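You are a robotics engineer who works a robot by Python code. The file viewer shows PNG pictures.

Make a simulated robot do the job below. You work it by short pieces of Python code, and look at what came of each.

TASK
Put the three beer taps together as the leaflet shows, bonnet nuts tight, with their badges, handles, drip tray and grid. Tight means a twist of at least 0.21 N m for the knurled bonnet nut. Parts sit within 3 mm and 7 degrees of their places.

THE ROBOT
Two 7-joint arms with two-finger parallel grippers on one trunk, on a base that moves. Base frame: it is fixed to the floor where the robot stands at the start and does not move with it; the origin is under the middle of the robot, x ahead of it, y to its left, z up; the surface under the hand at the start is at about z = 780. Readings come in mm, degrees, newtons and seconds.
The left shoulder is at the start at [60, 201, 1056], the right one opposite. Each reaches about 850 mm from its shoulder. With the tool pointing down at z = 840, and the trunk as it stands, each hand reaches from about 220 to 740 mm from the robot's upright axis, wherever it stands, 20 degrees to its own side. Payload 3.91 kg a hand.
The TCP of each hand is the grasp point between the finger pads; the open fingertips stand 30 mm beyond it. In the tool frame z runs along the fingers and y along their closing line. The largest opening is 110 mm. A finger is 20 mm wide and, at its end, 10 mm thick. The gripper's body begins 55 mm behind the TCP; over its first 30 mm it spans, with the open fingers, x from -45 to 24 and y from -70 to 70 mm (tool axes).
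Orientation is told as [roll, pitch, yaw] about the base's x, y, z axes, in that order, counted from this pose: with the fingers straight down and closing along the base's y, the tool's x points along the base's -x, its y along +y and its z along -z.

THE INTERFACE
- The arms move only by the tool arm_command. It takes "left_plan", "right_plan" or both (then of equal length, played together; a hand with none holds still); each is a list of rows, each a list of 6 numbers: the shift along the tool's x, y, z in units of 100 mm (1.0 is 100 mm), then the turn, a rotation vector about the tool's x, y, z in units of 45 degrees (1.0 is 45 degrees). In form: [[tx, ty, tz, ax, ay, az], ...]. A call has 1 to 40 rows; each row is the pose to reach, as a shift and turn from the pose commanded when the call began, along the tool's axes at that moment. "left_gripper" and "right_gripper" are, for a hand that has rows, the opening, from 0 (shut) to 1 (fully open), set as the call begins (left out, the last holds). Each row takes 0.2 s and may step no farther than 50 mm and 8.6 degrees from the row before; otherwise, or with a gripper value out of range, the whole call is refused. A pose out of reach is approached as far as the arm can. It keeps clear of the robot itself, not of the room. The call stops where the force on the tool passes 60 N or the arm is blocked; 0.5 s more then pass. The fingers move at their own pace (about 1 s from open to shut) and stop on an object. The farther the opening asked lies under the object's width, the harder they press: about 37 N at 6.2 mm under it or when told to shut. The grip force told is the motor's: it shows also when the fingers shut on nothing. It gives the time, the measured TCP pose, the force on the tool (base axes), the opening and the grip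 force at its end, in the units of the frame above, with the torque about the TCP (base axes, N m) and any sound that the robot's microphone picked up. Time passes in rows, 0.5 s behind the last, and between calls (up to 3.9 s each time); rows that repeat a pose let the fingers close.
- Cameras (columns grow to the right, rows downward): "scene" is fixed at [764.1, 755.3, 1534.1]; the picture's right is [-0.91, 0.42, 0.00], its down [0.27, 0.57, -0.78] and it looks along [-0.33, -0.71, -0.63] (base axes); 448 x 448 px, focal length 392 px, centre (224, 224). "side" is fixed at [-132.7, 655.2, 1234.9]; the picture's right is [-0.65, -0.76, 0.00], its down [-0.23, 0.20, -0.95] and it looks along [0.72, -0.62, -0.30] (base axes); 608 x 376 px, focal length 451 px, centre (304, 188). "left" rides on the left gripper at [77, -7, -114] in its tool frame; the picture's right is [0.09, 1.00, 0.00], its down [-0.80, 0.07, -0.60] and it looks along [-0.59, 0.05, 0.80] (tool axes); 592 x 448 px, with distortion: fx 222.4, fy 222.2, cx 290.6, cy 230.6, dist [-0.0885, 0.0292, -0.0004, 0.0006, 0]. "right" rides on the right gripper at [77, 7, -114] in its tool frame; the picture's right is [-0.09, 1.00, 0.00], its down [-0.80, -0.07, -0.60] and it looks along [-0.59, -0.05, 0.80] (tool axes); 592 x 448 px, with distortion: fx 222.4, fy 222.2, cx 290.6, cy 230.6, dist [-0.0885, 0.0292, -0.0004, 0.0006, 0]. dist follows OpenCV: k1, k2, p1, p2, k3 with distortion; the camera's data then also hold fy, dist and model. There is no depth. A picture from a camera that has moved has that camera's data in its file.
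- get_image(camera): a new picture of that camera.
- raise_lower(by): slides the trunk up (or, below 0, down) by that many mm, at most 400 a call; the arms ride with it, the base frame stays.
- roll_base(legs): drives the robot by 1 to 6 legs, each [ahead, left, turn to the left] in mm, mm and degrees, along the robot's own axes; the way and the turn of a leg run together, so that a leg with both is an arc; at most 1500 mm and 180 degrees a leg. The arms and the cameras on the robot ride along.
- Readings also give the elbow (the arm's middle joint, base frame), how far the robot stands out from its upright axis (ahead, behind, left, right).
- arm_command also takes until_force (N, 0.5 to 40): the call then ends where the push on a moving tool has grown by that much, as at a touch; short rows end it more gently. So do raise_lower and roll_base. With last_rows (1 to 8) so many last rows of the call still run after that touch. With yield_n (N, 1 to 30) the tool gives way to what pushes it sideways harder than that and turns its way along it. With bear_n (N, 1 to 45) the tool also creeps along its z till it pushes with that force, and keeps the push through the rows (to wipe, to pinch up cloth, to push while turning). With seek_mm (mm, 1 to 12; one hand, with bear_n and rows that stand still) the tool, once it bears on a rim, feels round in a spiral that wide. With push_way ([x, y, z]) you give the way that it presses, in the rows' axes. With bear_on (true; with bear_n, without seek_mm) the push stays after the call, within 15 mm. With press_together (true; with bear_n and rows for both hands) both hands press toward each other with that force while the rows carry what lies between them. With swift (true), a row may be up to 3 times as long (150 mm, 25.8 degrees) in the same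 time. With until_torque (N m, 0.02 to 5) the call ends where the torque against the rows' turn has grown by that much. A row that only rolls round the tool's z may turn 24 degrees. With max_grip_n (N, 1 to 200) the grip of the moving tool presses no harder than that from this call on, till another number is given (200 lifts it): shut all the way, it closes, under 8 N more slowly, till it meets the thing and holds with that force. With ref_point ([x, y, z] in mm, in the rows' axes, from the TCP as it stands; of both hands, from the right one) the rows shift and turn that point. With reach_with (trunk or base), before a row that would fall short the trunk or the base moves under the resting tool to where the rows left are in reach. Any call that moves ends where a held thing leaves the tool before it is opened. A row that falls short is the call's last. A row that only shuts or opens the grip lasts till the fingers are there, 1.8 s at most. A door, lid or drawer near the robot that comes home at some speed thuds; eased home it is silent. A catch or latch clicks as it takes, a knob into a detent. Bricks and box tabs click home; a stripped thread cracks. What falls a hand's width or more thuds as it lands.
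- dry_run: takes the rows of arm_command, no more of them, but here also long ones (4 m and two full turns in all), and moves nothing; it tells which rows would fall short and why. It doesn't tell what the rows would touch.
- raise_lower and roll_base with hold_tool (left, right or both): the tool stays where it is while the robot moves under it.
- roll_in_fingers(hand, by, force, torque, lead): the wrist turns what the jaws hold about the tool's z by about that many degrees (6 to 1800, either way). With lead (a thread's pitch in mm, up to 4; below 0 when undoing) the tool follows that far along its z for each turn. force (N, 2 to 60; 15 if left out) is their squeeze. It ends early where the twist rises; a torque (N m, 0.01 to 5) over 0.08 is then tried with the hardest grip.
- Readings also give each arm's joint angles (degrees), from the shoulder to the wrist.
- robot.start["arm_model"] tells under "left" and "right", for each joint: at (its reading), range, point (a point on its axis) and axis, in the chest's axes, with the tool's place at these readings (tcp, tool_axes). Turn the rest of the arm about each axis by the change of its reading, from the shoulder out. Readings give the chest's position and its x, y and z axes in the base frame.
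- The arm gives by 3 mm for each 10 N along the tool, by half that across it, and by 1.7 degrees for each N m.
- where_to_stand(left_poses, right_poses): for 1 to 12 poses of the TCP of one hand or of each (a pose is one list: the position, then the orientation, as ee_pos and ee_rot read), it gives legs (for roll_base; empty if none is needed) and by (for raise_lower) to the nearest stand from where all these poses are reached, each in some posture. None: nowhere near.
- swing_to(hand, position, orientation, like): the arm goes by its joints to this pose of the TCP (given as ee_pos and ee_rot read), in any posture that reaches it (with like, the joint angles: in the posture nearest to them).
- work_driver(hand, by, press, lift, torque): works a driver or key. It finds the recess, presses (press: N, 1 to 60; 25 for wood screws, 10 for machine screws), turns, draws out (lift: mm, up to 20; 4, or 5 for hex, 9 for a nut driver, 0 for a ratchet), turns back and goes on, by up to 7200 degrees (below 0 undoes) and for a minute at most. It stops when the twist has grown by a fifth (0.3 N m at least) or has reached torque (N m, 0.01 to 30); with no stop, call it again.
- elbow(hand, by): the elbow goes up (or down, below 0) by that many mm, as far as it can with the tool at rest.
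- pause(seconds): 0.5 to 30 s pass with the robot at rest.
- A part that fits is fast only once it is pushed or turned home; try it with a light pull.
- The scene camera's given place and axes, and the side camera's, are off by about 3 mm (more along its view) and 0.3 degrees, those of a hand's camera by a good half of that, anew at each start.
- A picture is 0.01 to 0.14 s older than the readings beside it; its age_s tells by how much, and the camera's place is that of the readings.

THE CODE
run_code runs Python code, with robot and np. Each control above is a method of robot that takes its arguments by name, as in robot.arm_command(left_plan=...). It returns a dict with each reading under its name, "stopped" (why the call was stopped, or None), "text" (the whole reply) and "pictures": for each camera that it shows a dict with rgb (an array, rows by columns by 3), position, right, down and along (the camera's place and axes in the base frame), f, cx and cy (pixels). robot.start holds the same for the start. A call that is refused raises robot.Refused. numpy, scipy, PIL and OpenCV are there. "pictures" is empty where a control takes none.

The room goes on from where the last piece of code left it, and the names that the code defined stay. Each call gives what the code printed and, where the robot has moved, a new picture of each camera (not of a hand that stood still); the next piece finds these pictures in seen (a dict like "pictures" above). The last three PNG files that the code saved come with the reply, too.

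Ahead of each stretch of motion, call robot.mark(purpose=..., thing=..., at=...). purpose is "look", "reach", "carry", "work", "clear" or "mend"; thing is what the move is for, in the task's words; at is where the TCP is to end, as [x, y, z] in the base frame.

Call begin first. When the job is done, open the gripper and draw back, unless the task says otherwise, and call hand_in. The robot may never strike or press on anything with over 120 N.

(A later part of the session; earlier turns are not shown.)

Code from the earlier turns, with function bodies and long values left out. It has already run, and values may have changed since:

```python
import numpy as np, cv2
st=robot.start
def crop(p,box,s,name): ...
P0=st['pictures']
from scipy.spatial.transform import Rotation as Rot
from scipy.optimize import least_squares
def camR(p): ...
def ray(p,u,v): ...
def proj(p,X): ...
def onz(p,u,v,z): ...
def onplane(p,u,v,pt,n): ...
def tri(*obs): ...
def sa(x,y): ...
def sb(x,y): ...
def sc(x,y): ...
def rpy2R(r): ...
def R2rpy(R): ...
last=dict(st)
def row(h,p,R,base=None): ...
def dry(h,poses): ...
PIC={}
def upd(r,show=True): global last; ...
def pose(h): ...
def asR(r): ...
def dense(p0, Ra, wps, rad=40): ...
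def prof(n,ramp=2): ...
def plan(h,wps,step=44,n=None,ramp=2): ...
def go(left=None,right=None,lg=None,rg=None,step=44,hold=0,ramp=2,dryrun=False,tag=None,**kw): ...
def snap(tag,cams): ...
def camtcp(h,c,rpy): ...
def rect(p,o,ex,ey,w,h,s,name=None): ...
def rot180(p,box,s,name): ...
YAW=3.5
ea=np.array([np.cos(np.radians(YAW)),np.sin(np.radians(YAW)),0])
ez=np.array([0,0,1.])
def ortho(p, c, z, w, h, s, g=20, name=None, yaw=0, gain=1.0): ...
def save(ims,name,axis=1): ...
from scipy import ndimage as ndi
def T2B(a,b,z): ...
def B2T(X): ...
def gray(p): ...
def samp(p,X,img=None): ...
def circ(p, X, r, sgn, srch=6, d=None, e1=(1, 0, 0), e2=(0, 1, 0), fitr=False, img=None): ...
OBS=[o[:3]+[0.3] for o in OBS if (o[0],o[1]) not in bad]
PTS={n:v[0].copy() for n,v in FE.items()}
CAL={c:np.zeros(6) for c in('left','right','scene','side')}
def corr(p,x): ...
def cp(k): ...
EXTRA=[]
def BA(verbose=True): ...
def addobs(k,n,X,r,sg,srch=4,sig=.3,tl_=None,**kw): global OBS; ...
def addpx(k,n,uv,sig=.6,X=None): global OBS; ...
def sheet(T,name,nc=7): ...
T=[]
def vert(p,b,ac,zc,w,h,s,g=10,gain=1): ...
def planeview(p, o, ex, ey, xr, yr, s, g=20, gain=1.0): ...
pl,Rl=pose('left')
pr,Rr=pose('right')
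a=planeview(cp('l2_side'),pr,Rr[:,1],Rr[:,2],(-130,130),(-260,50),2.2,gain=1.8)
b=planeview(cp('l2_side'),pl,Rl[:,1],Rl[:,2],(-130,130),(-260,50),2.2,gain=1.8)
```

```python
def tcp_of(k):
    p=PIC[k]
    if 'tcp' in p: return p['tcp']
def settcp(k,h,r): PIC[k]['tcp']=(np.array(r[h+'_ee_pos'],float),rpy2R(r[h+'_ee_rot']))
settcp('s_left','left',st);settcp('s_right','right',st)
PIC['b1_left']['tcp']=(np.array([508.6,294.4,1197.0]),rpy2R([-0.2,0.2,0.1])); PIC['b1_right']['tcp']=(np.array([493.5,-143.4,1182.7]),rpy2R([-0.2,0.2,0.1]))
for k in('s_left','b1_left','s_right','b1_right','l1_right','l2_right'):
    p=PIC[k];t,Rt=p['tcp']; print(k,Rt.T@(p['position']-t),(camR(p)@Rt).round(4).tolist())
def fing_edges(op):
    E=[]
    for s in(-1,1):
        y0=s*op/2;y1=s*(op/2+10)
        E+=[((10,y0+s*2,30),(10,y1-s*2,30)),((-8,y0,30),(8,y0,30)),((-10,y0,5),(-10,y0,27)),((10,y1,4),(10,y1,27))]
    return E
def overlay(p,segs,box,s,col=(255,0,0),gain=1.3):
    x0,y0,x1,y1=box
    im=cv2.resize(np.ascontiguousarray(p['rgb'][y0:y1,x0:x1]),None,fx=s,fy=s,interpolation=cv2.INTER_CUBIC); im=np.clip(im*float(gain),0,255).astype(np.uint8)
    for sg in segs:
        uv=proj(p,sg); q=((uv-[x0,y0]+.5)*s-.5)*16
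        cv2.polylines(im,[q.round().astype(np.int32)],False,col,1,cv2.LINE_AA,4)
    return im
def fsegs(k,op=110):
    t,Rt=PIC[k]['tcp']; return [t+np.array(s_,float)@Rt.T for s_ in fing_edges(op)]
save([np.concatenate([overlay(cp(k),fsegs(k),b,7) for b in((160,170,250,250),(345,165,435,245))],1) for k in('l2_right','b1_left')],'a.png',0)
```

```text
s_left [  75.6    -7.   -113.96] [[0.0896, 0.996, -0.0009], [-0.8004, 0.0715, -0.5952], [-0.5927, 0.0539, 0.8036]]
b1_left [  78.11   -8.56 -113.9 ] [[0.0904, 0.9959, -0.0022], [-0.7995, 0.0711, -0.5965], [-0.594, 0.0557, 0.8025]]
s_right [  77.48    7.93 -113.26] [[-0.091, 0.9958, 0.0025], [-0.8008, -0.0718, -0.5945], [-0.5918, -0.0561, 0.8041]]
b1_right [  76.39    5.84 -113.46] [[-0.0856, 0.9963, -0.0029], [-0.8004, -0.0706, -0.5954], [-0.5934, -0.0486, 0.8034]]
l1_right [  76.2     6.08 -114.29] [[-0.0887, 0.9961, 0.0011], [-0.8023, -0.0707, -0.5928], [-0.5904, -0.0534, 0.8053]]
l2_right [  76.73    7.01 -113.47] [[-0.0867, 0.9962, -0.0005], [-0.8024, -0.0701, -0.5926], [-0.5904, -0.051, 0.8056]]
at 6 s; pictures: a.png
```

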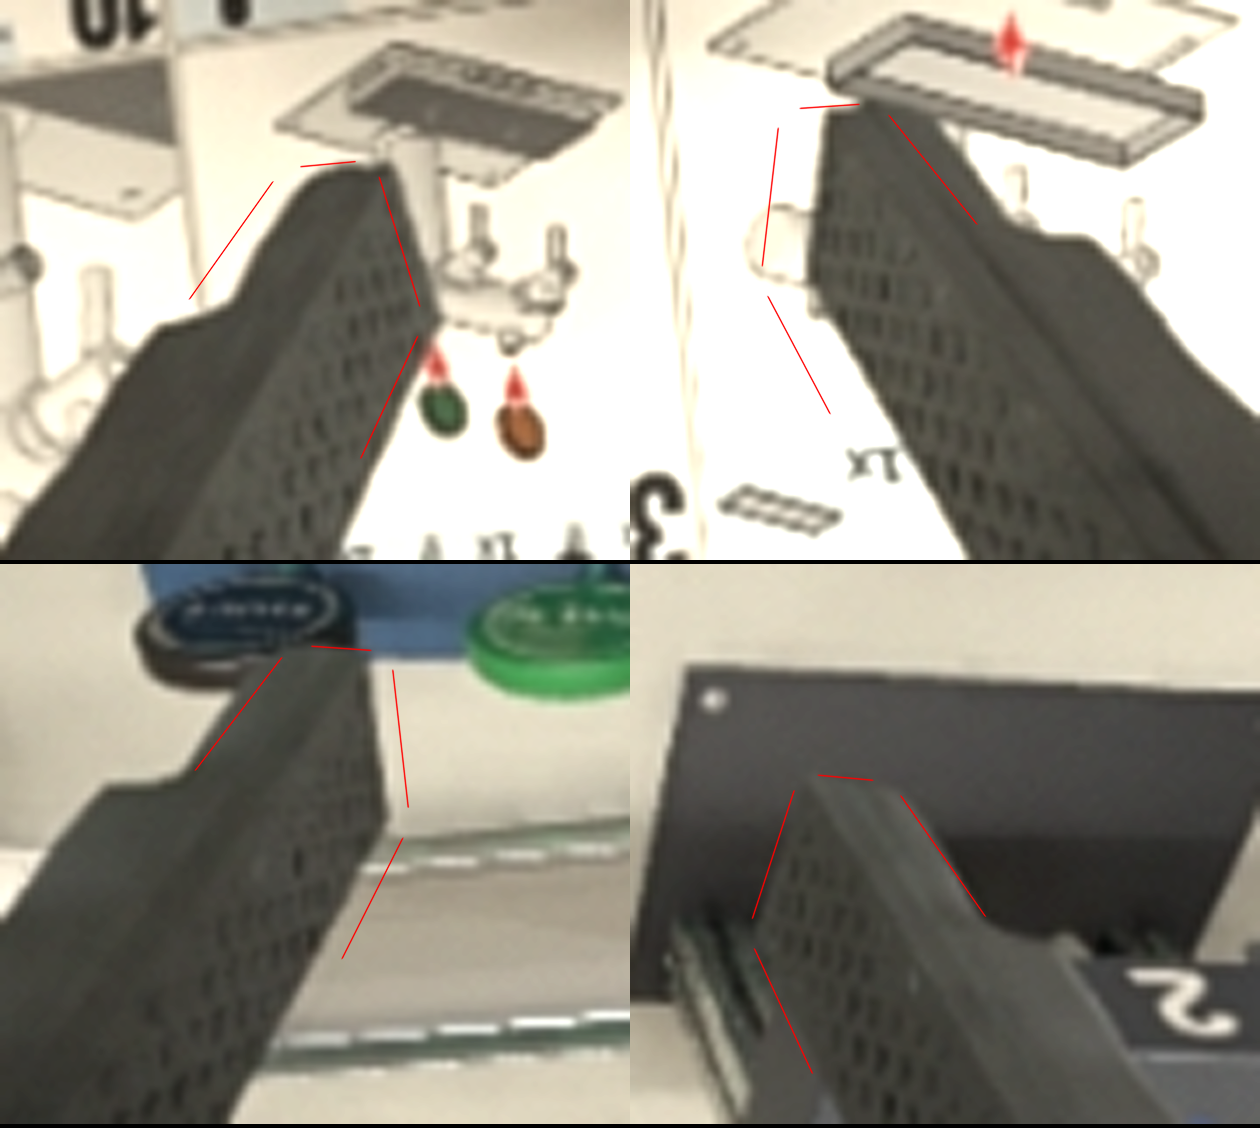

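```python
def nomcam(h):
    s=1 if h=='right' else -1
    al=np.array([-0.5914,-0.0529*s,0.8046]); al/=np.linalg.norm(al); ri=np.cross(al,[0,0,1.]); ri/=np.linalg.norm(ri)
    if ri[1]<0: ri=-ri
    q={k:v for k,v in P0[h].items() if k not in('rgb','g')}
    q.update(position=np.array([76.8,6.9*s,-113.7]),right=ri,down=np.cross(al,ri),along=al); return q
NOM={h:nomcam(h) for h in('left','right')}
def toolcam(k):
    h=k.split('_')[-1]; q=corr(NOM[h],CAL[h]); q['rgb']=PIC[k]['rgb']; q['g']=gray(PIC[k]); return q
def tool_from_cam(k):
    h=k.split('_')[-1]; p=PIC[k]; Rt=camR(p).T@camR(NOM[h]); U,_,V=np.linalg.svd(Rt); Rt=U@V
    return np.array(p['position'])-Rt@NOM[h]['position'],Rt
# finger edge points
def edgept(img,uv,n,rng=5):
    t=np.arange(-rng,rng+.01,.1); v=ndi.map_coordinates(img,[uv[1]+t*n[1],uv[0]+t*n[0]],order=1)
    g=np.abs(ndi.gaussian_filter1d(v,6,order=1)); i=np.argmax(g)
    if i<5 or i>len(t)-6: return None,0
    return uv+t[i]*n,g[i]*10
SH=np.array([56.3,64.6,9.6,0.])  # inner half gap, outer half, half width, (spare)
def fe(op,sh):
    E=[]
    for s in(-1,1):
        y0=s*(sh[0]+(op-110)/2);y1=s*(sh[1]+(op-110)/2);w=sh[2]
        E+=[((w,y0+s*2.5,30),(w,y1-s*2.5,30)),((-7,y0,30),(7,y0,30)),((-w,y0,0),(-w,y0,26)),((w,y1,6),(w,y1,26))]
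    return np.array(E,float)
FOBS=[]
def addfing(k,op,which,minc=12,rng=3):
    q=toolcam(k); n0=0
    for j in which:
        a,b=fe(op,SH)[j]; ua,ub=proj(q,[a,b]); d=(ub-ua)/np.linalg.norm(ub-ua); n=np.array([-d[1],d[0]])
        for t in np.linspace(0,1,5):
            pt,g=edgept(q['g'],proj(q,a+t*(b-a))[0],n,rng)
            if pt is not None and g>minc: FOBS.append((k.split('_')[-1],op,j,pt,k)); n0+=1
    return n0
CAL['right'][0]=-3.0; CAL['left'][0]=0.8
print(addfing('l2_right',110,range(8)),addfing('l1_right',110,range(8)),addfing('s_right',110,range(4)),addfing('b1_right',110,range(4)),addfing('s_left',110,[4,5,6,7],minc=10),addfing('b1_left',110,[1,2,3],minc=10),addfing('s_left',110,[0,1,2,3],minc=6))
SCR={}
for h,k,L in(('right','l2_right',[(161,280),(218,277),(372,268),(434,263)]),('left','b1_left',[(155,270),(220,274),(375,285),(431,287)])):
    g=gray(PIC[k]); o=[]
    for u,v in L:
        w=g[v-8:v+9,u-9:u+10]; m=ndi.binary_fill_holes(w>(np.median(w)+w.max())/2*0.8); cy,cx=ndi.center_of_mass(m); o.append((u-9+cx,v-8+cy))
    SCR[h]=np.array(o); print(h,SCR[h].ravel())
PTS['_sh']=SH[:3].copy(); PTS['_sc']=np.array([17.,28,52]); PTS['_sc2']=np.array([-60.,0,0])
def fres(cal,pts):
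    r=[]; sh=pts['_sh']
    Q={h:corr(NOM[h],cal[h]) for h in NOM}; cache={}
    for h,op,j,pt,k in FOBS:
        if (h,op) not in cache: cache[h,op]=proj(Q[h],fe(op,sh).reshape(-1,3)).reshape(-1,2,2)
        ua,ub=cache[h,op][j]; d=(ub-ua)/np.linalg.norm(ub-ua); r.append(((pt-ua)@np.array([-d[1],d[0]]))/.8)
    x,y1,y2=pts['_sc']; z=pts['_sc2'][0]
    for h in NOM: r+=list((proj(Q[h],[(x,-y2,z),(x,-y1,z),(x,y1,z),(x,y2,z)])-SCR[h]).ravel()/.5)
    r+=[(sh[0]-56)/1,(sh[1]-65)/.4,(sh[2]-10)/.3,(x-18)/5,pts['_sc2'][1],pts['_sc2'][2]]
    return r
EXTRA[:]=[fres]
import inspect
def BA(verbose=True,show=None):
    names=sorted({o[1] for o in OBS}|{n for n in PTS if n[0]=='_'}); cams=list(CAL); pk=sorted({o[0] for o in OBS if 'dist' in PIC[o[0]]})
    x0=np.r_[np.concatenate([CAL[c] for c in cams]),np.concatenate([PTS[n] for n in names]),np.zeros(6*len(pk))]
    byp={}
    for o in OBS: byp.setdefault(o[0],[]).append(o)
    def res(x,rep=False):
        cal={c:x[6*i:6*i+6] for i,c in enumerate(cams)}; pts={n:x[24+3*i:27+3*i] for i,n in enumerate(names)}
        b=24+3*len(names); pe={k:x[b+6*i:b+6*i+6] for i,k in enumerate(pk)}; r=[]
        for k,ol in byp.items():
            q=corr(PIC[k],cal[k.split('_')[-1]]+pe.get(k,0))
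            d=proj(q,[pts[o[1]] for o in ol])-np.array([o[2] for o in ol])
            if rep and (show is None or k in show): print(k,' '.join('%s(%.1f,%.1f)'%(o[1],*e_) for o,e_ in zip(ol,d)),pe.get(k,''))
            r+=list((d/np.array([o[3] for o in ol])[:,None]).ravel())
        for c in cams: r+=list(cal[c]/(np.array([1.7,1.7,2.5,.17,.17,.17]) if c in('left','right') else np.array([3,3,6,.3,.3,.3])))
        for k in pk: r+=list(pe[k]/np.array([.5,.5,.5,.1,.1,.1]))
        for f in EXTRA: r+=list(f(cal,pts))
        if rep: PE.update(pe)
        return np.array(r)
    o=least_squares(res,x0,loss='soft_l1',f_scale=2,max_nfev=30)
    for i,c in enumerate(cams): CAL[c]=o.x[6*i:6*i+6]
    sd=np.sqrt(np.diag(np.linalg.pinv(o.jac.T@o.jac)))
    for i,n in enumerate(names): PTS[n]=o.x[24+3*i:27+3*i]
    res(o.x,True)
    if verbose:
        for i,c in enumerate(cams): print(c,CAL[c],sd[6*i:6*i+6])
        for i,n in enumerate(names): print(n,B2T(PTS[n]) if n[0]!='_' else PTS[n],sd[24+3*i:27+3*i])
PE={}
def cp(k):
    gray(PIC[k]); return corr(PIC[k],CAL[k.split('_')[-1]]+PE.get(k,0))
BA()
print(np.round(fres(CAL,PTS),1))
SH[:3]=PTS['_sh']
save([np.concatenate([overlay(toolcam(k),fe(110,SH),b,7) for b in((160,170,250,250),(345,165,435,245))],1) for k in('l2_right','s_left')],'a.png',0)
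```

```text
40 37 20 20 15 15 16
right [160.54 278.99 217.78 276.24 371.08 266.87 433.93 261.69]
left [153.62 273.38 218.73 278.27 374.5  287.4  432.   289.75]
s_left s1(0.0,-0.2) s2(0.2,0.0) s3(0.2,0.3) w1(-0.1,-0.2) w2(-0.1,-0.1) w3(-0.2,-0.1) n1(-0.1,-0.2) n3(-0.1,0.2) [-0.24 -0.33 -0.22 -0.14  0.1  -0.01]
s_right s1(-0.2,0.1) s2(-0.0,-0.0) s4(0.1,-0.1) w1(0.2,0.0) w3(0.0,0.0) n1(-0.1,0.1) n3(0.2,0.0) [ 0.26  0.21  0.11  0.12 -0.06 -0.08]
b1_left s1(0.2,-0.2) s2(-0.2,0.0) s3(-0.0,-0.0) w1(0.1,-0.1) w2(0.1,0.1) w3(-0.1,0.2) n1(0.1,-0.1) n2(-0.1,0.3) n3(0.1,0.1) kL(-0.3,-0.7) [ 0.2  -0.02 -0.39 -0.05 -0.05 -0.03]
b1_right s2(0.1,0.1) w1(-0.2,0.1) w2(-0.1,-0.0) w3(0.1,-0.1) n1(0.1,0.1) n2(-0.1,-0.1) n3(-0.2,-0.3) kL(0.3,0.2) kM(-0.1,-0.1) [0.07 0.06 0.06 0.04 0.05 0.02]
l1_right s4(-0.0,0.1) w2(0.0,0.0) kL(-0.1,-0.0) kM(0.0,0.1) kR(-0.0,0.0) bL(0.0,-0.1) bM(0.0,-0.0) bR(0.0,-0.2) [-0.17 -0.02  0.36  0.05  0.06  0.02]
s_scene s1(-0.2,0.1) s2(0.1,-0.1) s3(0.1,0.0) s4(0.1,-0.1) w1(-0.0,-0.2) w2(0.1,0.0) w3(0.0,0.2) n1(-0.1,0.0) n2(0.2,0.0) kL(0.1,0.3) kM(0.5,-0.1) kR(0.1,0.0) bL(-1.0,-0.2) bM(-0.5,-0.2) bR(-0.2,-0.1) 
s_side s1(-0.1,-0.1) s2(0.1,0.0) s3(0.2,0.1) w1(-0.2,0.1) w2(-0.0,-0.0) w3(0.0,0.0) 
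left [ 0.09 -2.35  0.68  0.33  0.1   0.  ] [0.3  0.39 0.83 0.14 0.1  0.07]
right [-3.29  1.31 -1.1  -0.19 -0.25 -0.08] [0.22 0.39 0.83 0.13 0.08 0.06]
scene [-1.04  1.81  3.93  0.07  0.06 -0.24] [2.23 2.47 2.19 0.14 0.13 0.15]
side [-0.29 -1.25  3.25  0.07 -0.24  0.02] [1.96 2.32 2.25 0.15 0.12 0.16]
_sc [25.2  24.28 44.24] [1.44 0.68 1.23]
_sc2 [-67.1   0.    0. ] [1.38 1.   1.  ]
_sh [56.13 65.07  9.88] [0.3  0.33 0.13]
bL [ 690.6  -145.65 1020.67] [1.27 1.07 1.79]
bM [ 690.83 -265.87 1020.81] [1.59 0.63 2.23]
bR [ 690.86 -386.06 1019.84] [2.03 2.15 2.84]
kL [ 610.54 -145.61 1002.08] [0.78 0.58 1.21]
kM [ 609.39 -265.92 1002.62] [0.88 0.57 1.68]
kR [ 610.52 -385.32 1003.72] [1.23 2.05 3.41]
n1 [600.04 222.22 804.23] [1.15 0.81 1.62]
n2 [602.44 132.77 804.47] [1.16 0.79 1.66]
n3 [450.88  93.72 804.23] [1.03 0.7  1.61]
s1 [372.04 316.58 790.11] [1.1  0.88 1.58]
s2 [372.45   1.08 789.08] [1.02 0.69 1.62]
s3 [676.79 316.2  789.77] [1.33 0.98 1.74]
s4 [676.88   0.93 789.28] [1.24 0.82 1.73]
w1 [596.1  287.36 794.82] [1.18 0.87 1.62]
w2 [598.95  62.78 794.42] [1.14 0.71 1.6 ]
w3 [502.71  87.62 794.3 ] [1.06 0.69 1.58]
[-0.9 -0.8 -0.4 -0.1 -0.  -0.4 -0.4 -0.4 -0.4 -0.1 -0.2 -0.2 -0.4 -0.4  0.   0.9 -0.  -0.2 -0.1  0.2  1.2  1.1 -0.5 -0.4 -0.   0.   0.3  0.2  0.1 -0.2  0.
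  0.1  0.2 -0.  -1.5 -1.  -0.2  0.3 -0.   0.5 -0.4 -0.5 -0.1  0.1  0.2 -0.2 -0.3 -0.4 -0.3 -0.4 -0.   0.1  0.1 -0.1 -0.2  0.9 -0.1  0.1  0.7  0.5  0.6  0.5
  0.4  0.   0.3  0.2 -0.3 -0.2 -0.1  0.1  0.  -0.  -0.  -1.  -0.2  1.  -0.3 -0.3 -0.3  0.2  0.2  0.4 -0.1 -0.3 -0.3 -0.3  0.4 -0.  -0.  -0.2 -0.  -0.2  0.9
 -0.  -0.3 -0.2  0.1 -0.3 -0.3 -0.   0.1  0.2 -0.1 -0.3 -0.3 -0.3 -0.1  0.1 -0.  -0.3 -0.  -0.2  0.8 -0.1 -0.2 -0.2  0.1 -1.4 -1.1 -0.8 -0.8 -0.9 -0.1 -0.
 -0.2 -0.1 -0.4 -0.5  0.   0.2 -0.1 -0.8  0.5  0.6  0.6  0.5  0.7  0.1  0.1  0.3 -0.3  0.2  1.1  0.4  0.  -3.3 -1.8  1.3  0.5  0.3  0.5  0.1  0.5 -0.2  0.7
  0.1  0.4  0.1 -1.3 -3.4 -0.1  0.   0.3  0.2 -0.7 -0.6 -0.5 -0.1 -0.6  0.7 -0.6 -0.3  1.2 -0.1  1.  -0.7  0.1 -0.6  0.6  0.1  0.2 -0.4  1.4  0.   0. ]
at 6 s; pictures: a.png
```

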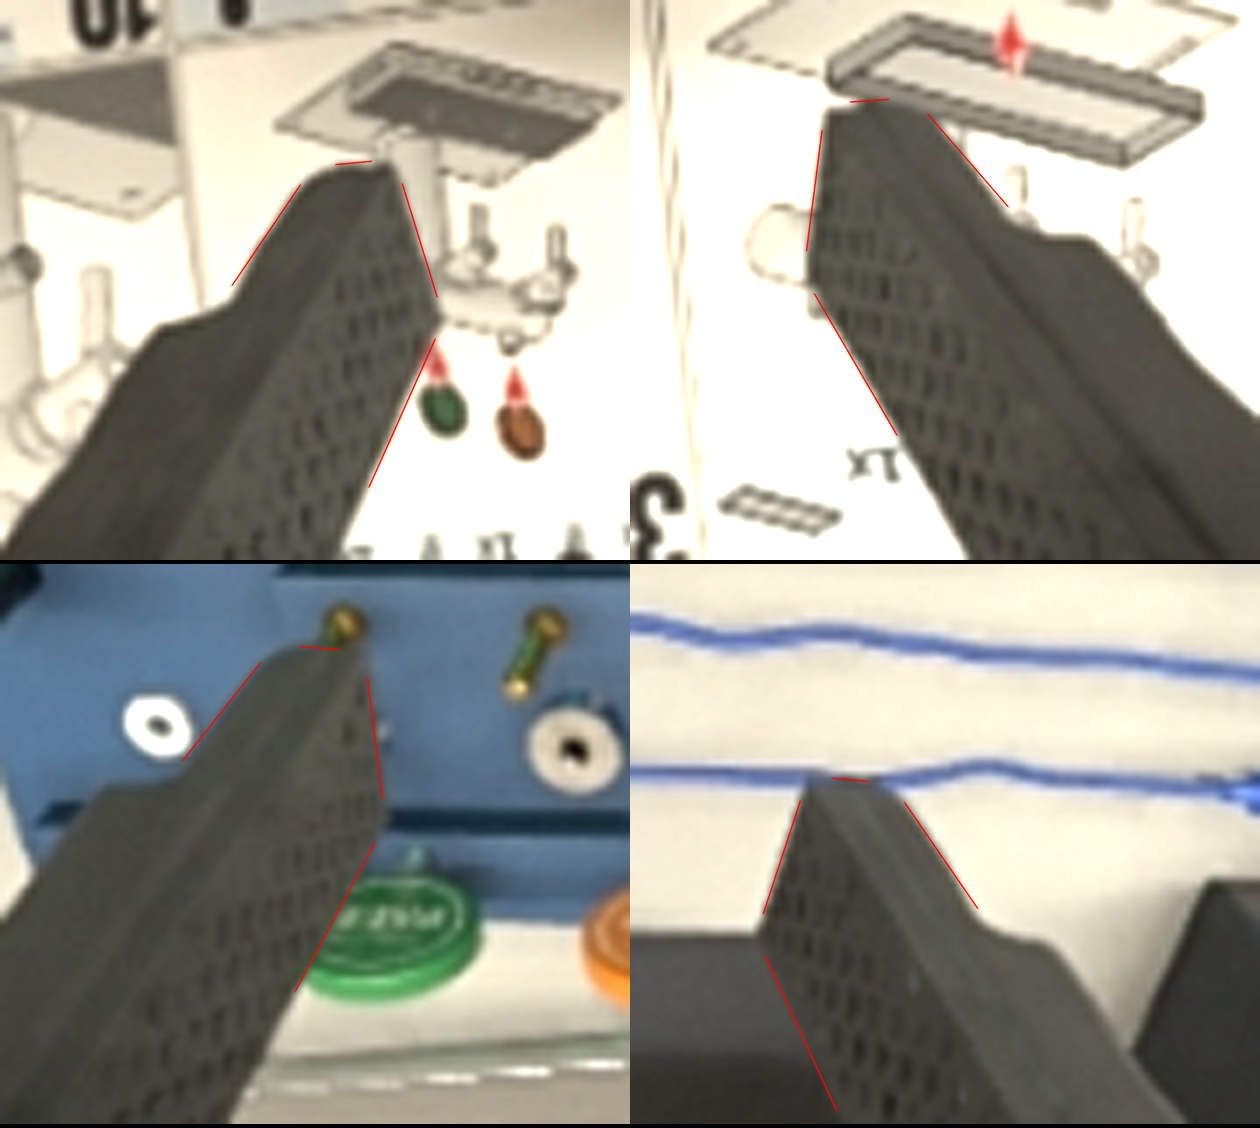

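```python
Lw=[(T2B(755,166,885),[0,0,-79.3])]
Rw=[([720,-290,1130],[0,-28,0]),([560,-420,1090],[0,-30,3]),([505,-480,960],[0,-30,3.5])]
go(left=Lw,right=Rw,dryrun=True)
robot.mark(purpose='reach',thing='drip tray',at=[float(x) for x in Lw[-1][0]])
go(left=Lw,right=Rw,lg=36,rg=30,tag='t1')
```

```text
15 rows: every row is in reach
t=10.2 stop=None
  left [743.1, 215.5, 886.3] [-0.3, 0.1, -79.0] F [0.2, 0.5, -0.8] T [0.04, 0.0, 0.02] open 36.3 0.0 q [9.9, 56.0, 6.4, 58.0, -27.8, 66.6, -74.3]
  right [503.5, -482.5, 957.0] [0.5, -30.1, 3.0] F [0.5, -0.3, 0.5] T [-0.03, 0.0, -0.02] open 30.0 0.1 q [14.0, 5.3, -26.3, 122.5, 26.2, 20.6, -69.9]
  | left joints allow a turn about the tool's z of: [110.0, -280.0] | right joints allow a turn about the tool's z of: [280.0, -110.0]
at 10 s; pictures: scene, right, left, side
```

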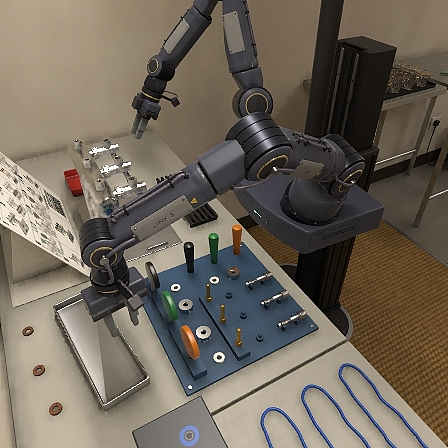

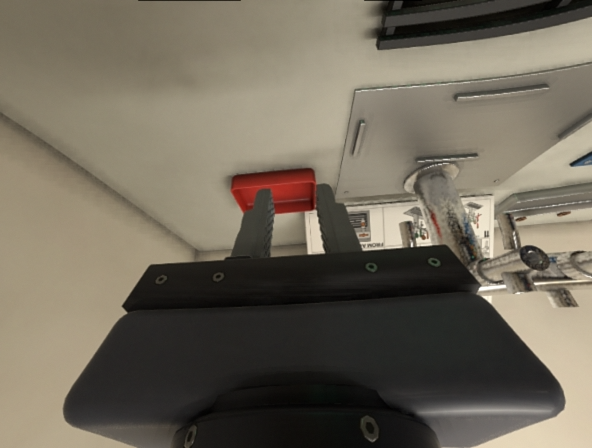

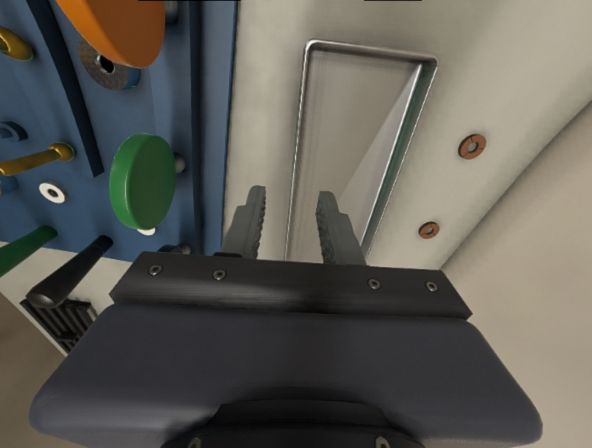

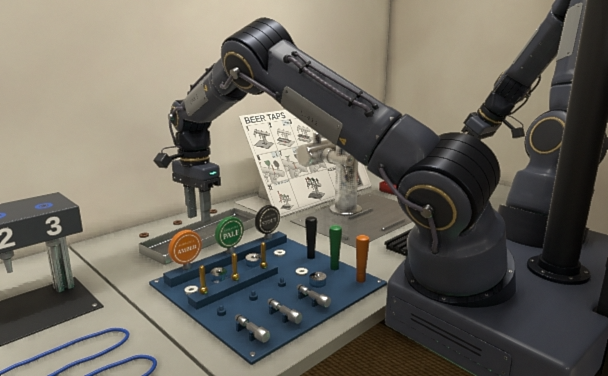

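```python
KF={}
SP,SR=0.7,np.radians(0.2)
def skew(v): return np.array([[0,-v[2],v[1]],[v[2],0,-v[0]],[-v[1],v[0],0]])
def reading(h): return np.array(last[h+'_ee_pos'],float),rpy2R(last[h+'_ee_rot'])
def kf_reset(h): p,R=reading(h); KF[h]=[p,R,np.diag([SP**2]*3+[SR**2]*3)]
def kf_meas(h,p,R,k=1.):
    p0,Ra,Pm=KF[h]; y=np.r_[p-p0,Rot.from_matrix(R@Ra.T).as_rotvec()]
    Rm=np.diag([SP**2]*3+[SR**2]*3)*k; Kg=Pm@np.linalg.inv(Pm+Rm); d=Kg@y
    KF[h]=[p0+d[:3],Rot.from_rotvec(d[3:]).as_matrix()@Ra,(np.eye(6)-Kg)@Pm]
    return np.r_[y[:3],np.degrees(y[3:])]
def kf_move(h,rw):
    p0,Ra,Pm=KF[h]; d=Ra@np.array(rw[:3])*100; F=np.eye(6); F[:3,3:]=-skew(d)
    q=min(1,(np.linalg.norm(d)+np.linalg.norm(rw[3:])*45*5)/300)
    KF[h]=[p0+d,Ra@Rot.from_rotvec(np.array(rw[3:])*45,degrees=True).as_matrix(),F@Pm@F.T+np.diag([(.25*q+.03)**2]*3+[np.radians(.04*q+.005)**2]*3)]
def pose(h): return KF[h][0].copy(),KF[h][1].copy()
def tp(h):
    p,R=pose(h); return B2T(p),R2rpy(R)
def snap(tag,cams,meas=True):
    for c in cams:
        r=robot.get_image(camera=c); p=r['pictures'][c]; k=tag+'_'+c; PIC[k]=p
        if c in('left','right'):
            if meas and np.linalg.norm(last[c+'_contact_force'])<6: kf_meas(c,*tool_from_cam(k))
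            p['tcp']=pose(c); p['op']=last[c+'_opening']
def fc(k):
    # hand picture with the filtered tool pose
    h=k.split('_')[-1]; q=toolcam(k); t,Rt=PIC[k]['tcp']; q['position']=t+Rt@q['position']
    for a in('right','down','along'): q[a]=Rt@q[a]
    return q
def after(r,A,W):
    for h in W:
        special=r.get('stopped') or 'short' in r['text']
        if special: kf_reset(h)
        else:
            kf_move(h,A[h+'_plan'][-1]); p,R=reading(h)
            if np.linalg.norm(p-KF[h][0])>6 or Rot.from_matrix(R@KF[h][1].T).magnitude()>np.radians(2): print('  !! off plan',h,p-KF[h][0]); kf_reset(h)
            elif np.linalg.norm(last[h+'_contact_force'])<6: print('   innov',kf_meas(h,p,R))
        print('   est',h,*tp(h))
def go(left=None,right=None,lg=None,rg=None,step=44,hold=0,ramp=2,dryrun=False,tag=None,**kw):
    W={h:w for h,w in(('left',left),('right',right)) if w is not None}
    n=max(len(plan(h,w,step,ramp=ramp)) for h,w in W.items())
    A={h+'_plan':plan(h,w,step,n,ramp) for h,w in W.items()}
    for k in A: A[k]=[[float(x) for x in r] for r in A[k]+[A[k][-1]]*hold]
    if dryrun:
        r=robot.dry_run(**A); print(n,'rows:',r['text']); return r
    if lg is not None: A['left_gripper']=lg/110
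    if rg is not None: A['right_gripper']=rg/110
    r=upd(robot.arm_command(**A,**kw),show=list(W)); after(r,A,W)
    if tag: snap(tag,list(W))
    return r
def mark(purpose,thing,at): robot.mark(purpose=purpose,thing=thing,at=[round(float(x),1) for x in at])
for h in('left','right'):
    kf_reset(h); print(kf_meas(h,*tool_from_cam('t1_'+h))); PIC['t1_'+h]['tcp']=pose(h); print(tp(h))
t,Rt=pose('left')
# views in the hand's own horizontal axes
def hview(k,z,xr,yr,s,g=10,gain=1.):
    t,Rt=PIC[k]['tcp']; x=Rt[:,0]*[1,1,0]; x/=np.linalg.norm(x); y=np.cross(x,ez)
    return planeview(fc(k),[t[0],t[1],z],y,-x,yr,(-xr[1],-xr[0]),s,g,gain)
save([hview('t1_left',806,(-90,125),(-30,125),4.5)],'a.png')
ortho(fc('t1_right'),(580,-330),788,220,150,5,g=10,yaw=YAW,name='b.png')
save([ortho(cp(k),(810,122),806,330,160,2.8,g=10,yaw=YAW) for k in('b1_right','s_scene','s_side')],'c.png',0)
```

```text
[ 0.22 -1.89  0.12 -0.02 -0.16 -0.16]
(array([754.92, 168.78, 886.36]), array([ -0.22,   0.07, -79.08]))
[-0.96  1.55  1.42 -0.07 -0.01  0.17]
(array([ 472.67, -511.54,  957.71]), array([  0.46, -30.1 ,   3.11]))
at 10 s; pictures: a.png, b.png, c.png
```

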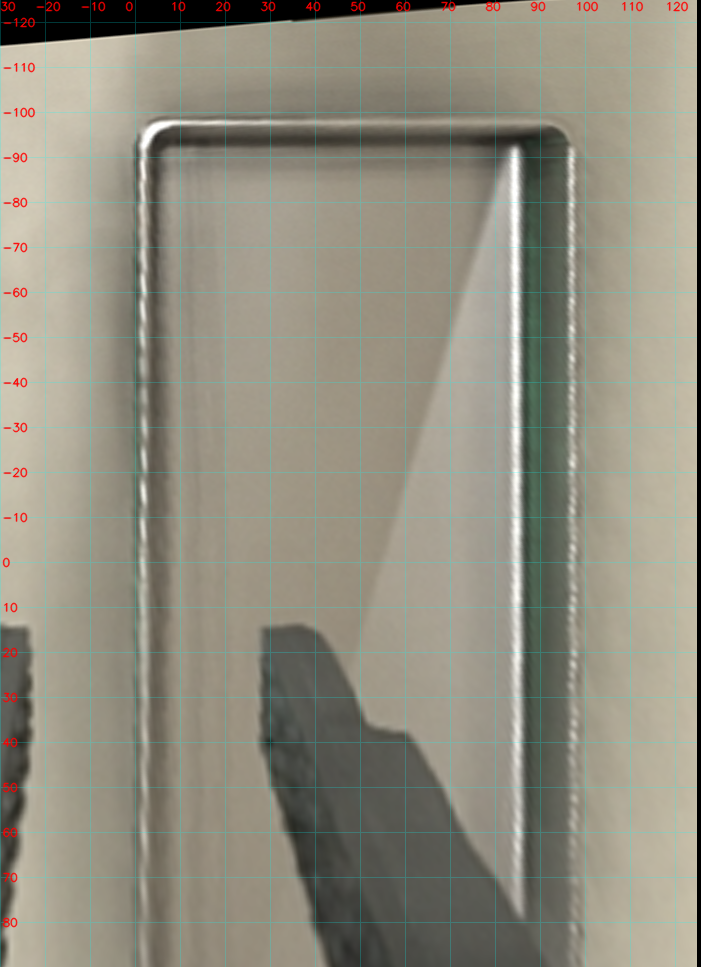

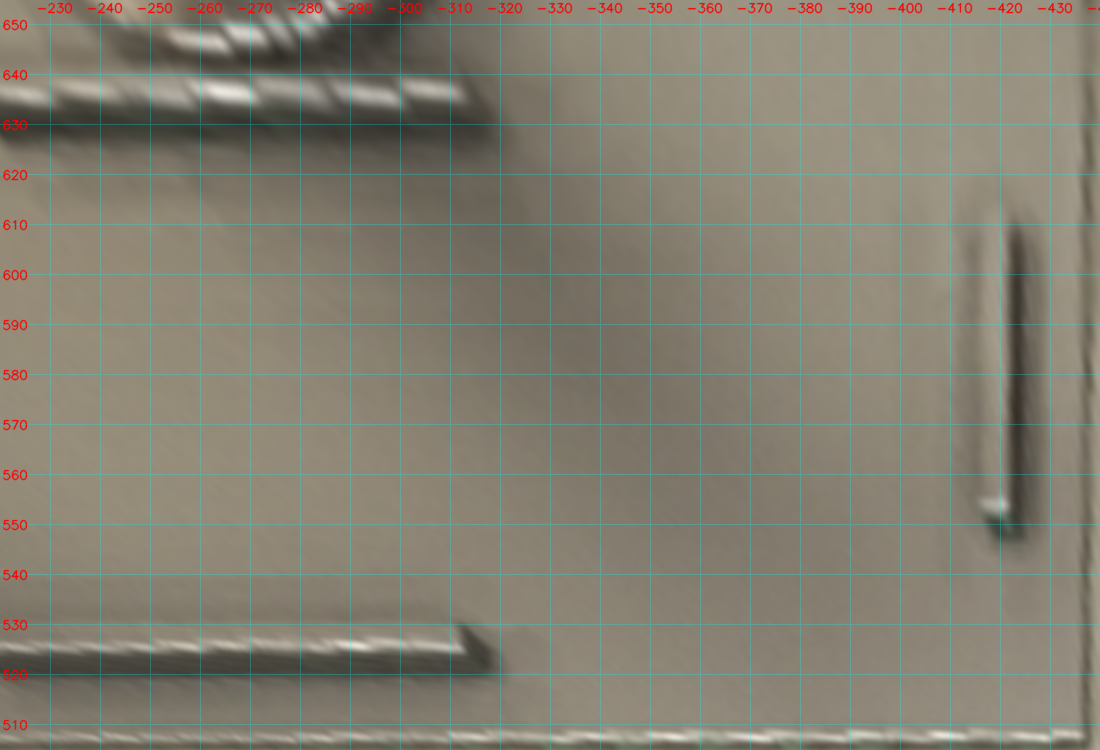

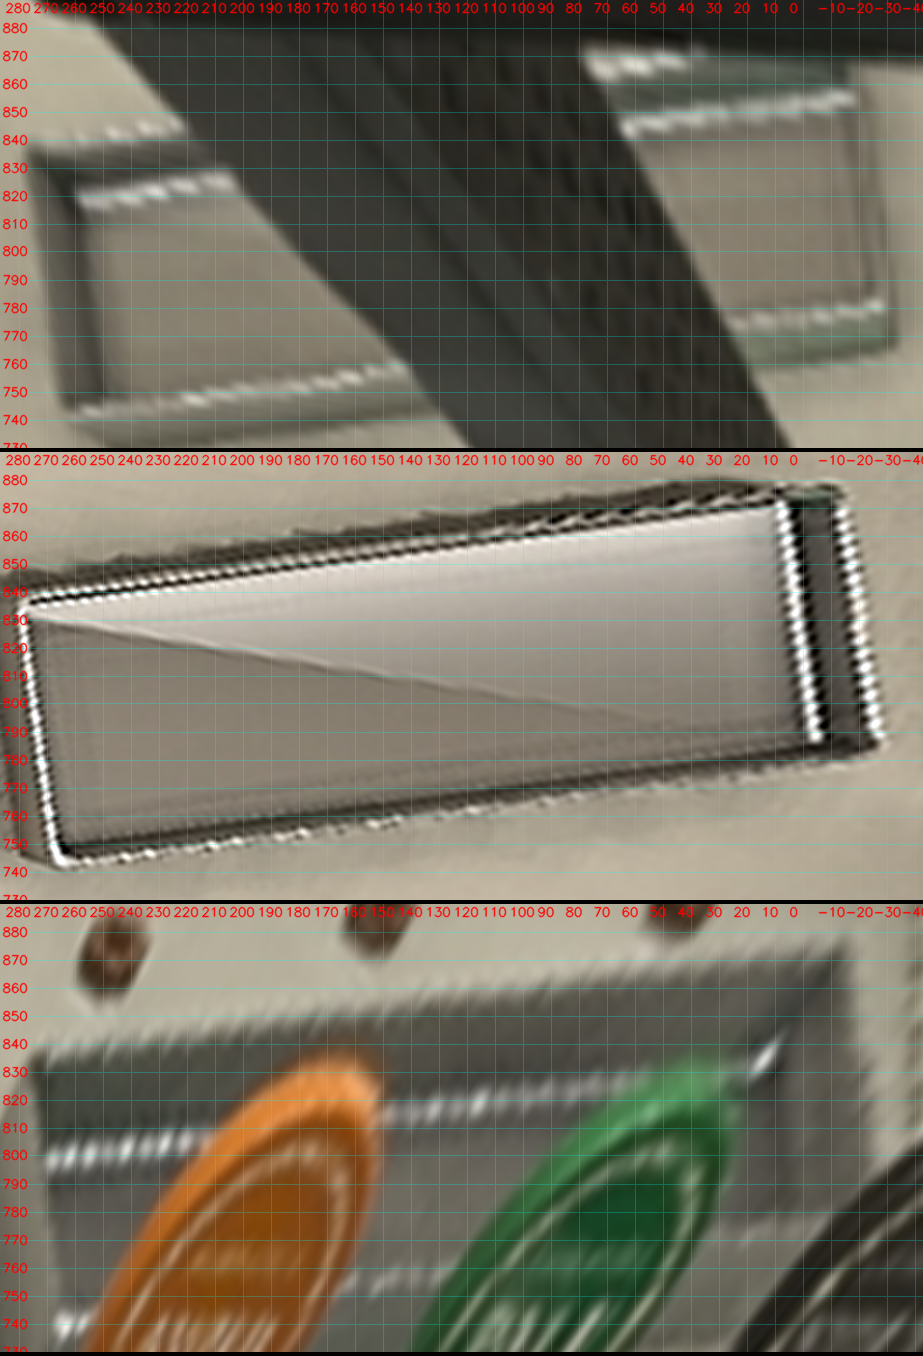

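```python
SP=0.85
def grip(h,op,n=1,**kw):
    A={h+'_plan':[[0.]*6]*n,h+'_gripper':op/110}
    r=upd(robot.arm_command(**A,**kw),show=[h])
    if r.get('stopped'): kf_reset(h)
    return r
t,Rt=pose('left'); Rg=rpy2R([0,0,R2rpy(Rt)[2]]); tg=t+Rt[:,1]*1.7; tg[2]=819.5
mark('reach','drip tray',tg)
go(left=[(tg,Rg)],step=25)
grip('left',0); snap('t2',['left'])
save(hview('t2_left',804,(-60,125),(-30,125),4.5),'a.png')
```

```text
t=11.4 stop=None
  left [745.6, 215.1, 818.1] [0.0, 0.0, -79.1] F [0.4, -0.3, -0.3] T [-0.02, 0.01, 0.03] open 36.3 0.2 q [11.8, 62.4, 5.4, 57.9, -28.8, 59.4, -74.0]
  | left joints allow a turn about the tool's z of: [110.0, -280.0]
   innov [ 0.72  0.22 -1.4   0.    0.   -0.02]
   est left [756.81 169.05 819.14] [  0.01   0.   -79.09]
t=12.4 stop=None
  left [745.4, 214.7, 818.5] [0.0, 0.0, -79.0] F [0.2, -0.2, 1.0] T [0.04, -0.01, 0.1] open 2.5 36.8 q [11.7, 62.4, 5.4, 57.9, -28.7, 59.5, -73.9]
  | left joints allow a turn about the tool's z of: [110.0, -280.0]
at 12 s; pictures: scene, left, side, a.png
```

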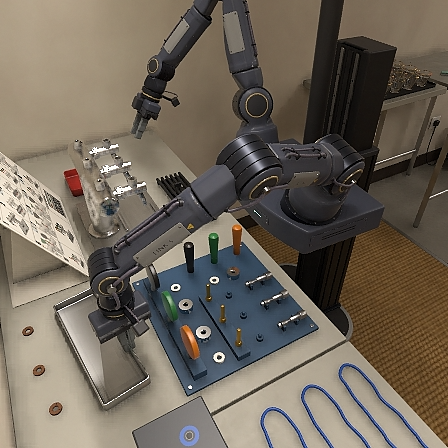

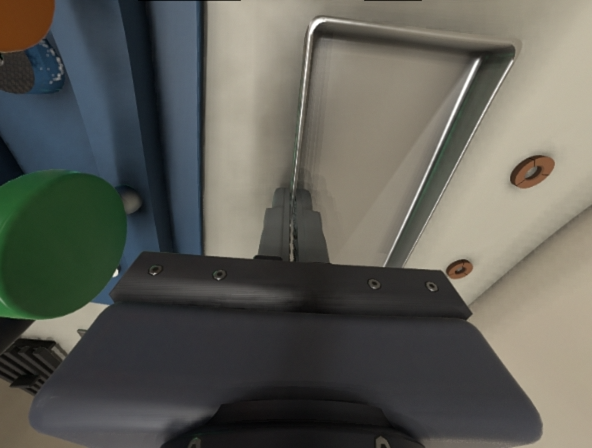

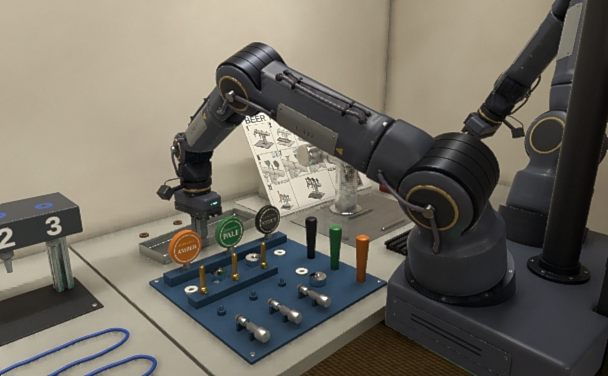

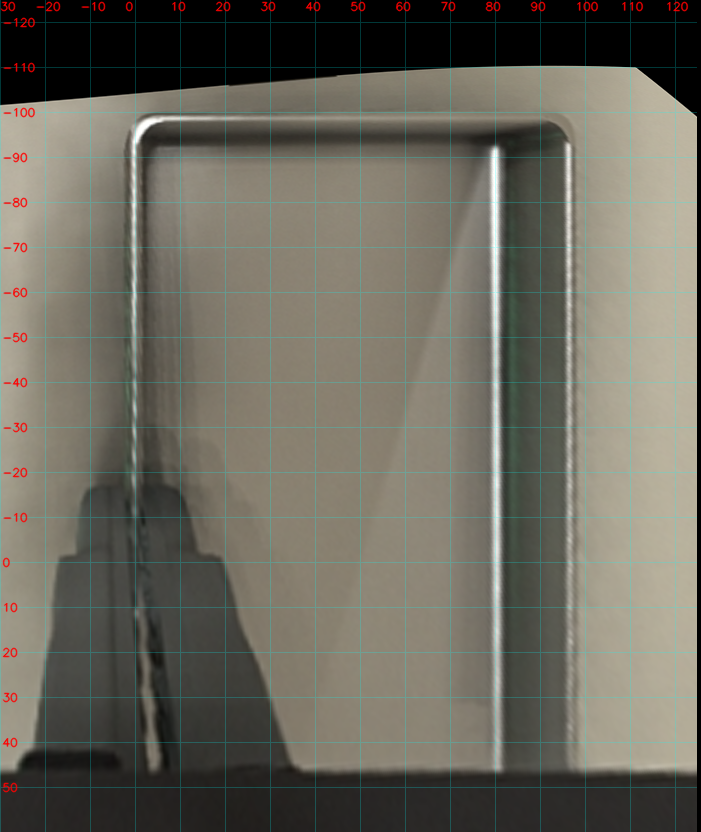

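```python
RT=[0,0,-90+YAW]
W=[(T2B(757,169,880),Rg,30),(T2B(735,172,962),[0,0,-81],50),(T2B(490,150,962),RT,80),(T2B(462,-130,945),RT,60),(T2B(480,-215.8,870),RT,40),(T2B(531.9,-215.8,838),RT)]
r=go(left=W,dryrun=True,step=40)
if 'every row' in r['text']:
    mark('carry','drip tray',W[-1][0])
    go(left=W,step=40,ramp=3,tag='t3'); snap('t3',['right'])
```

```text
24 rows: every row is in reach
t=17.9 stop=None
  left [544.6, -184.0, 834.9] [0.0, 0.4, -86.9] F [-0.6, 0.5, -3.8] T [0.09, 0.14, 0.03] open 2.5 36.3 q [-30.6, 64.8, 11.9, 85.7, -36.7, 49.4, -21.0]
  | left joints allow a turn about the tool's z of: [170.0, -260.0]
   innov [ 0.52 -1.07 -3.1   0.4   0.02 -0.4 ]
   est left [ 531.98 -215.99  836.22] [  0.06   0.18 -86.53]
at 18 s; pictures: scene, left, side
```

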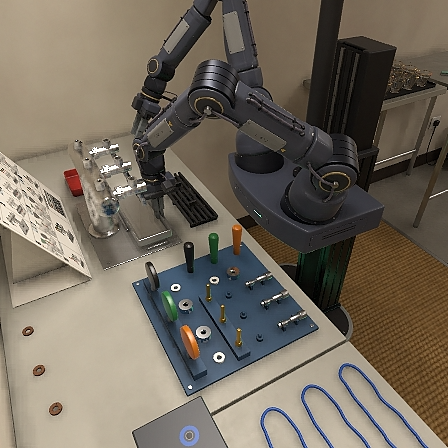

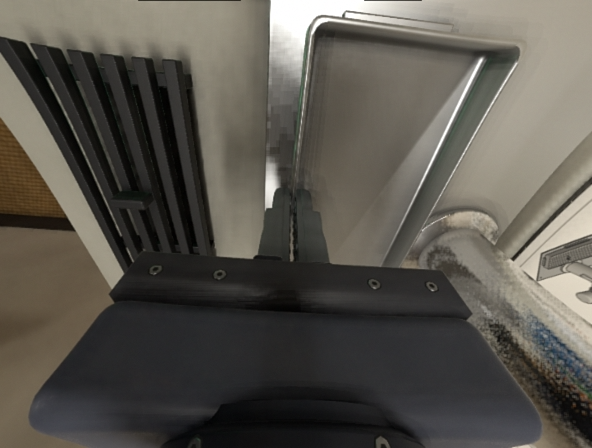

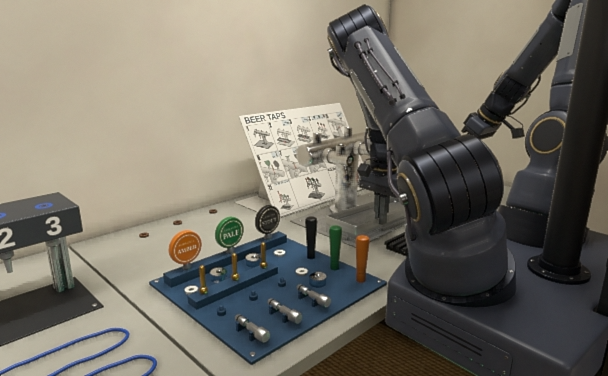

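```python
save([hview('t3_left',821.5,(-40,125),(-30,125),4),hview('t3_left',788,(-60,125),(-40,125),4)],'a.png')
save([ortho(fc('t3_right'),(580,-350),z,180,150,3.8,g=10,yaw=YAW) for z in(788,799)],'b.png')
crop(PIC['t3_right'],(330,70,592,220),5,'c.png')
```

```text
at 18 s; pictures: a.png, b.png, c.png
```

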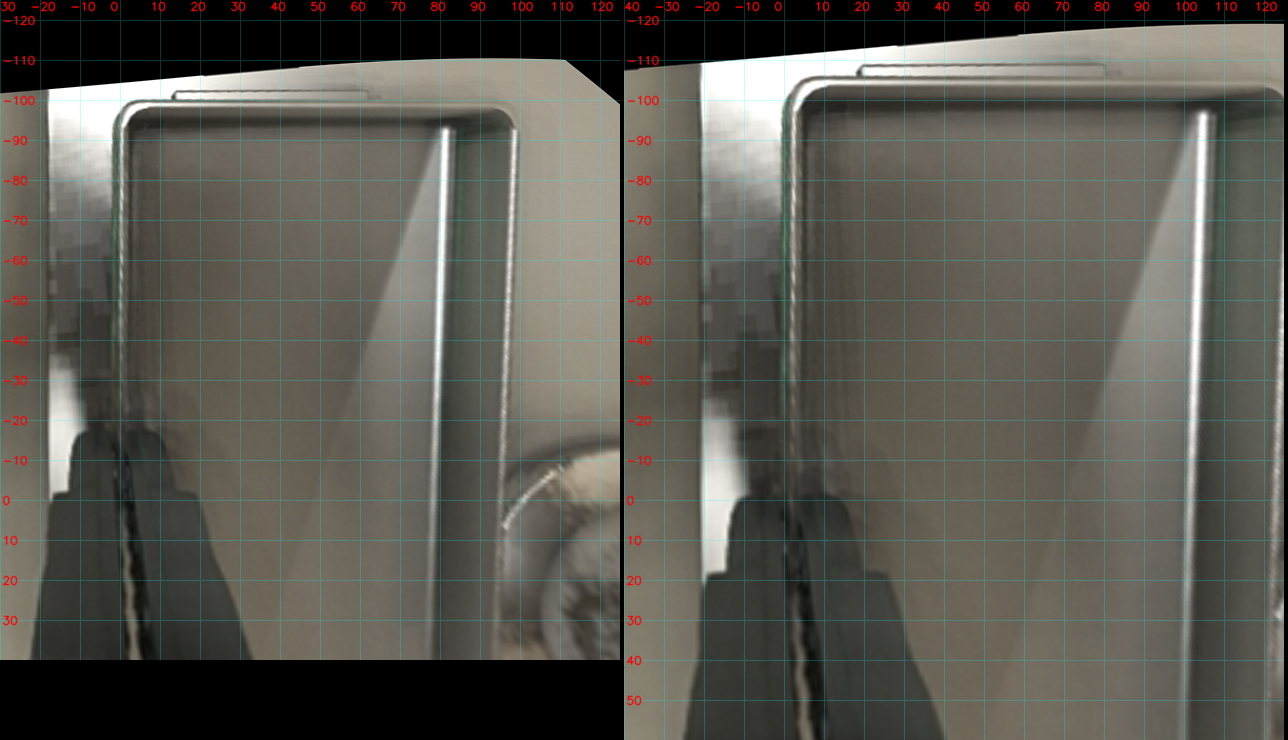

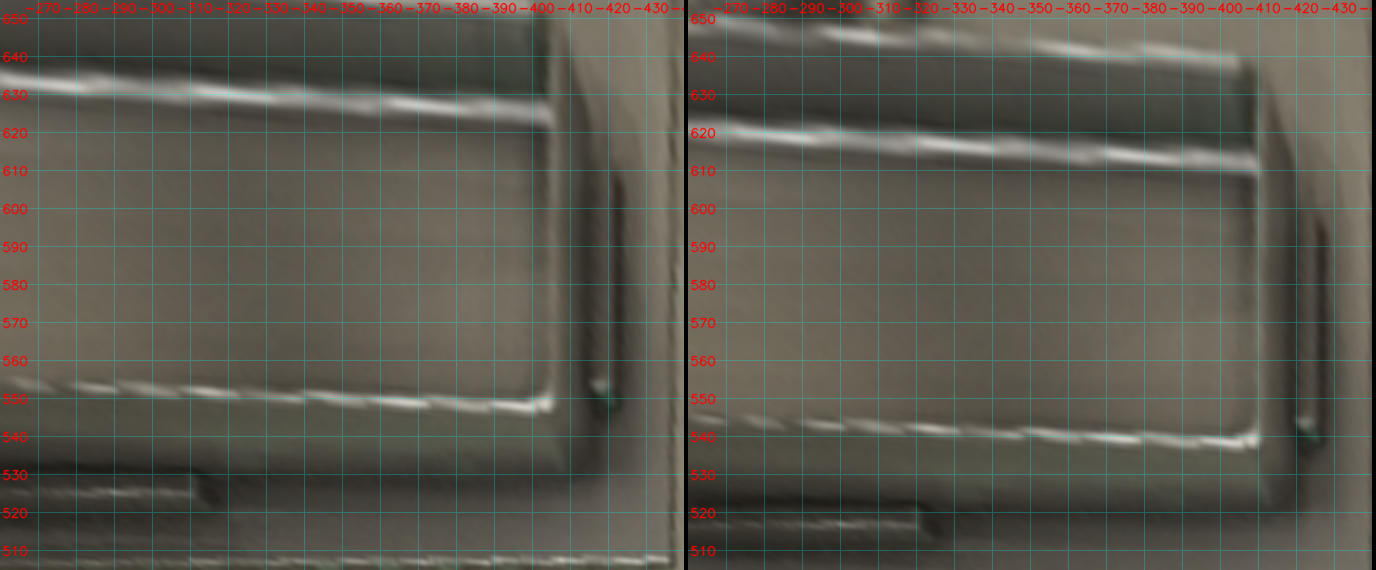

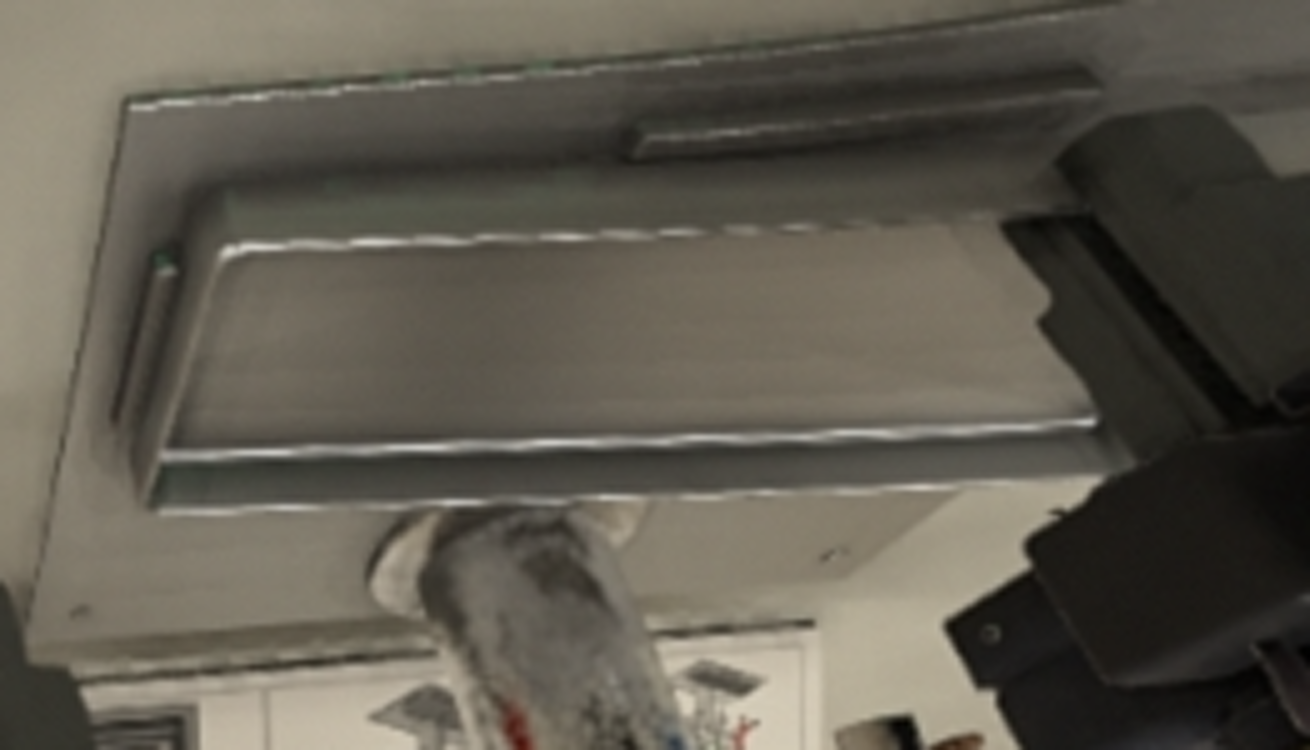

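```python
def rotw(axis,deg): return Rot.from_rotvec(np.array(axis,float)*np.radians(deg)).as_matrix()
R2=rotw(ea,-2.2)@rpy2R(RT)
W=[(T2B(532.2,-213.4,832),R2,3),(T2B(532.2,-213.4,818),R2)]
mark('carry','drip tray',T2B(532.2,-213.4,821))
go(left=W,step=5,ramp=1,until_force=7,tag='t4'); snap('t4',['right'])
save([hview('t4_left',806,(-40,125),(-30,125),4),hview('t4_left',790,(-60,125),(-40,125),4)],'a.png')
crop(PIC['t4_right'],(330,70,592,220),5,'c.png')
```

```text
t=19.9 stop=stopped in row 7 (left hand): the force on the tool changed by as much as was asked; the commanded pose now lies on the row's line, as far along as the tool got
  left [544.5, -183.5, 823.0] [0.2, -2.3, -86.3] F [0.7, 0.0, -1.6] T [-0.01, 0.04, -0.01] open 2.5 37.1 q [-29.2, 65.0, 11.8, 87.4, -37.2, 44.9, -20.8]
  | left joints allow a turn about the tool's z of: [170.0, -260.0] | stopped in row 7 (left hand): the force on the tool changed by as much as was asked; the commanded pose now lies on the row's line, as far along as the tool got
   est left [ 532.28 -216.4   823.  ] [  0.2  -2.3 -86.3]
at 20 s; pictures: scene, left, side, a.png, c.png
```

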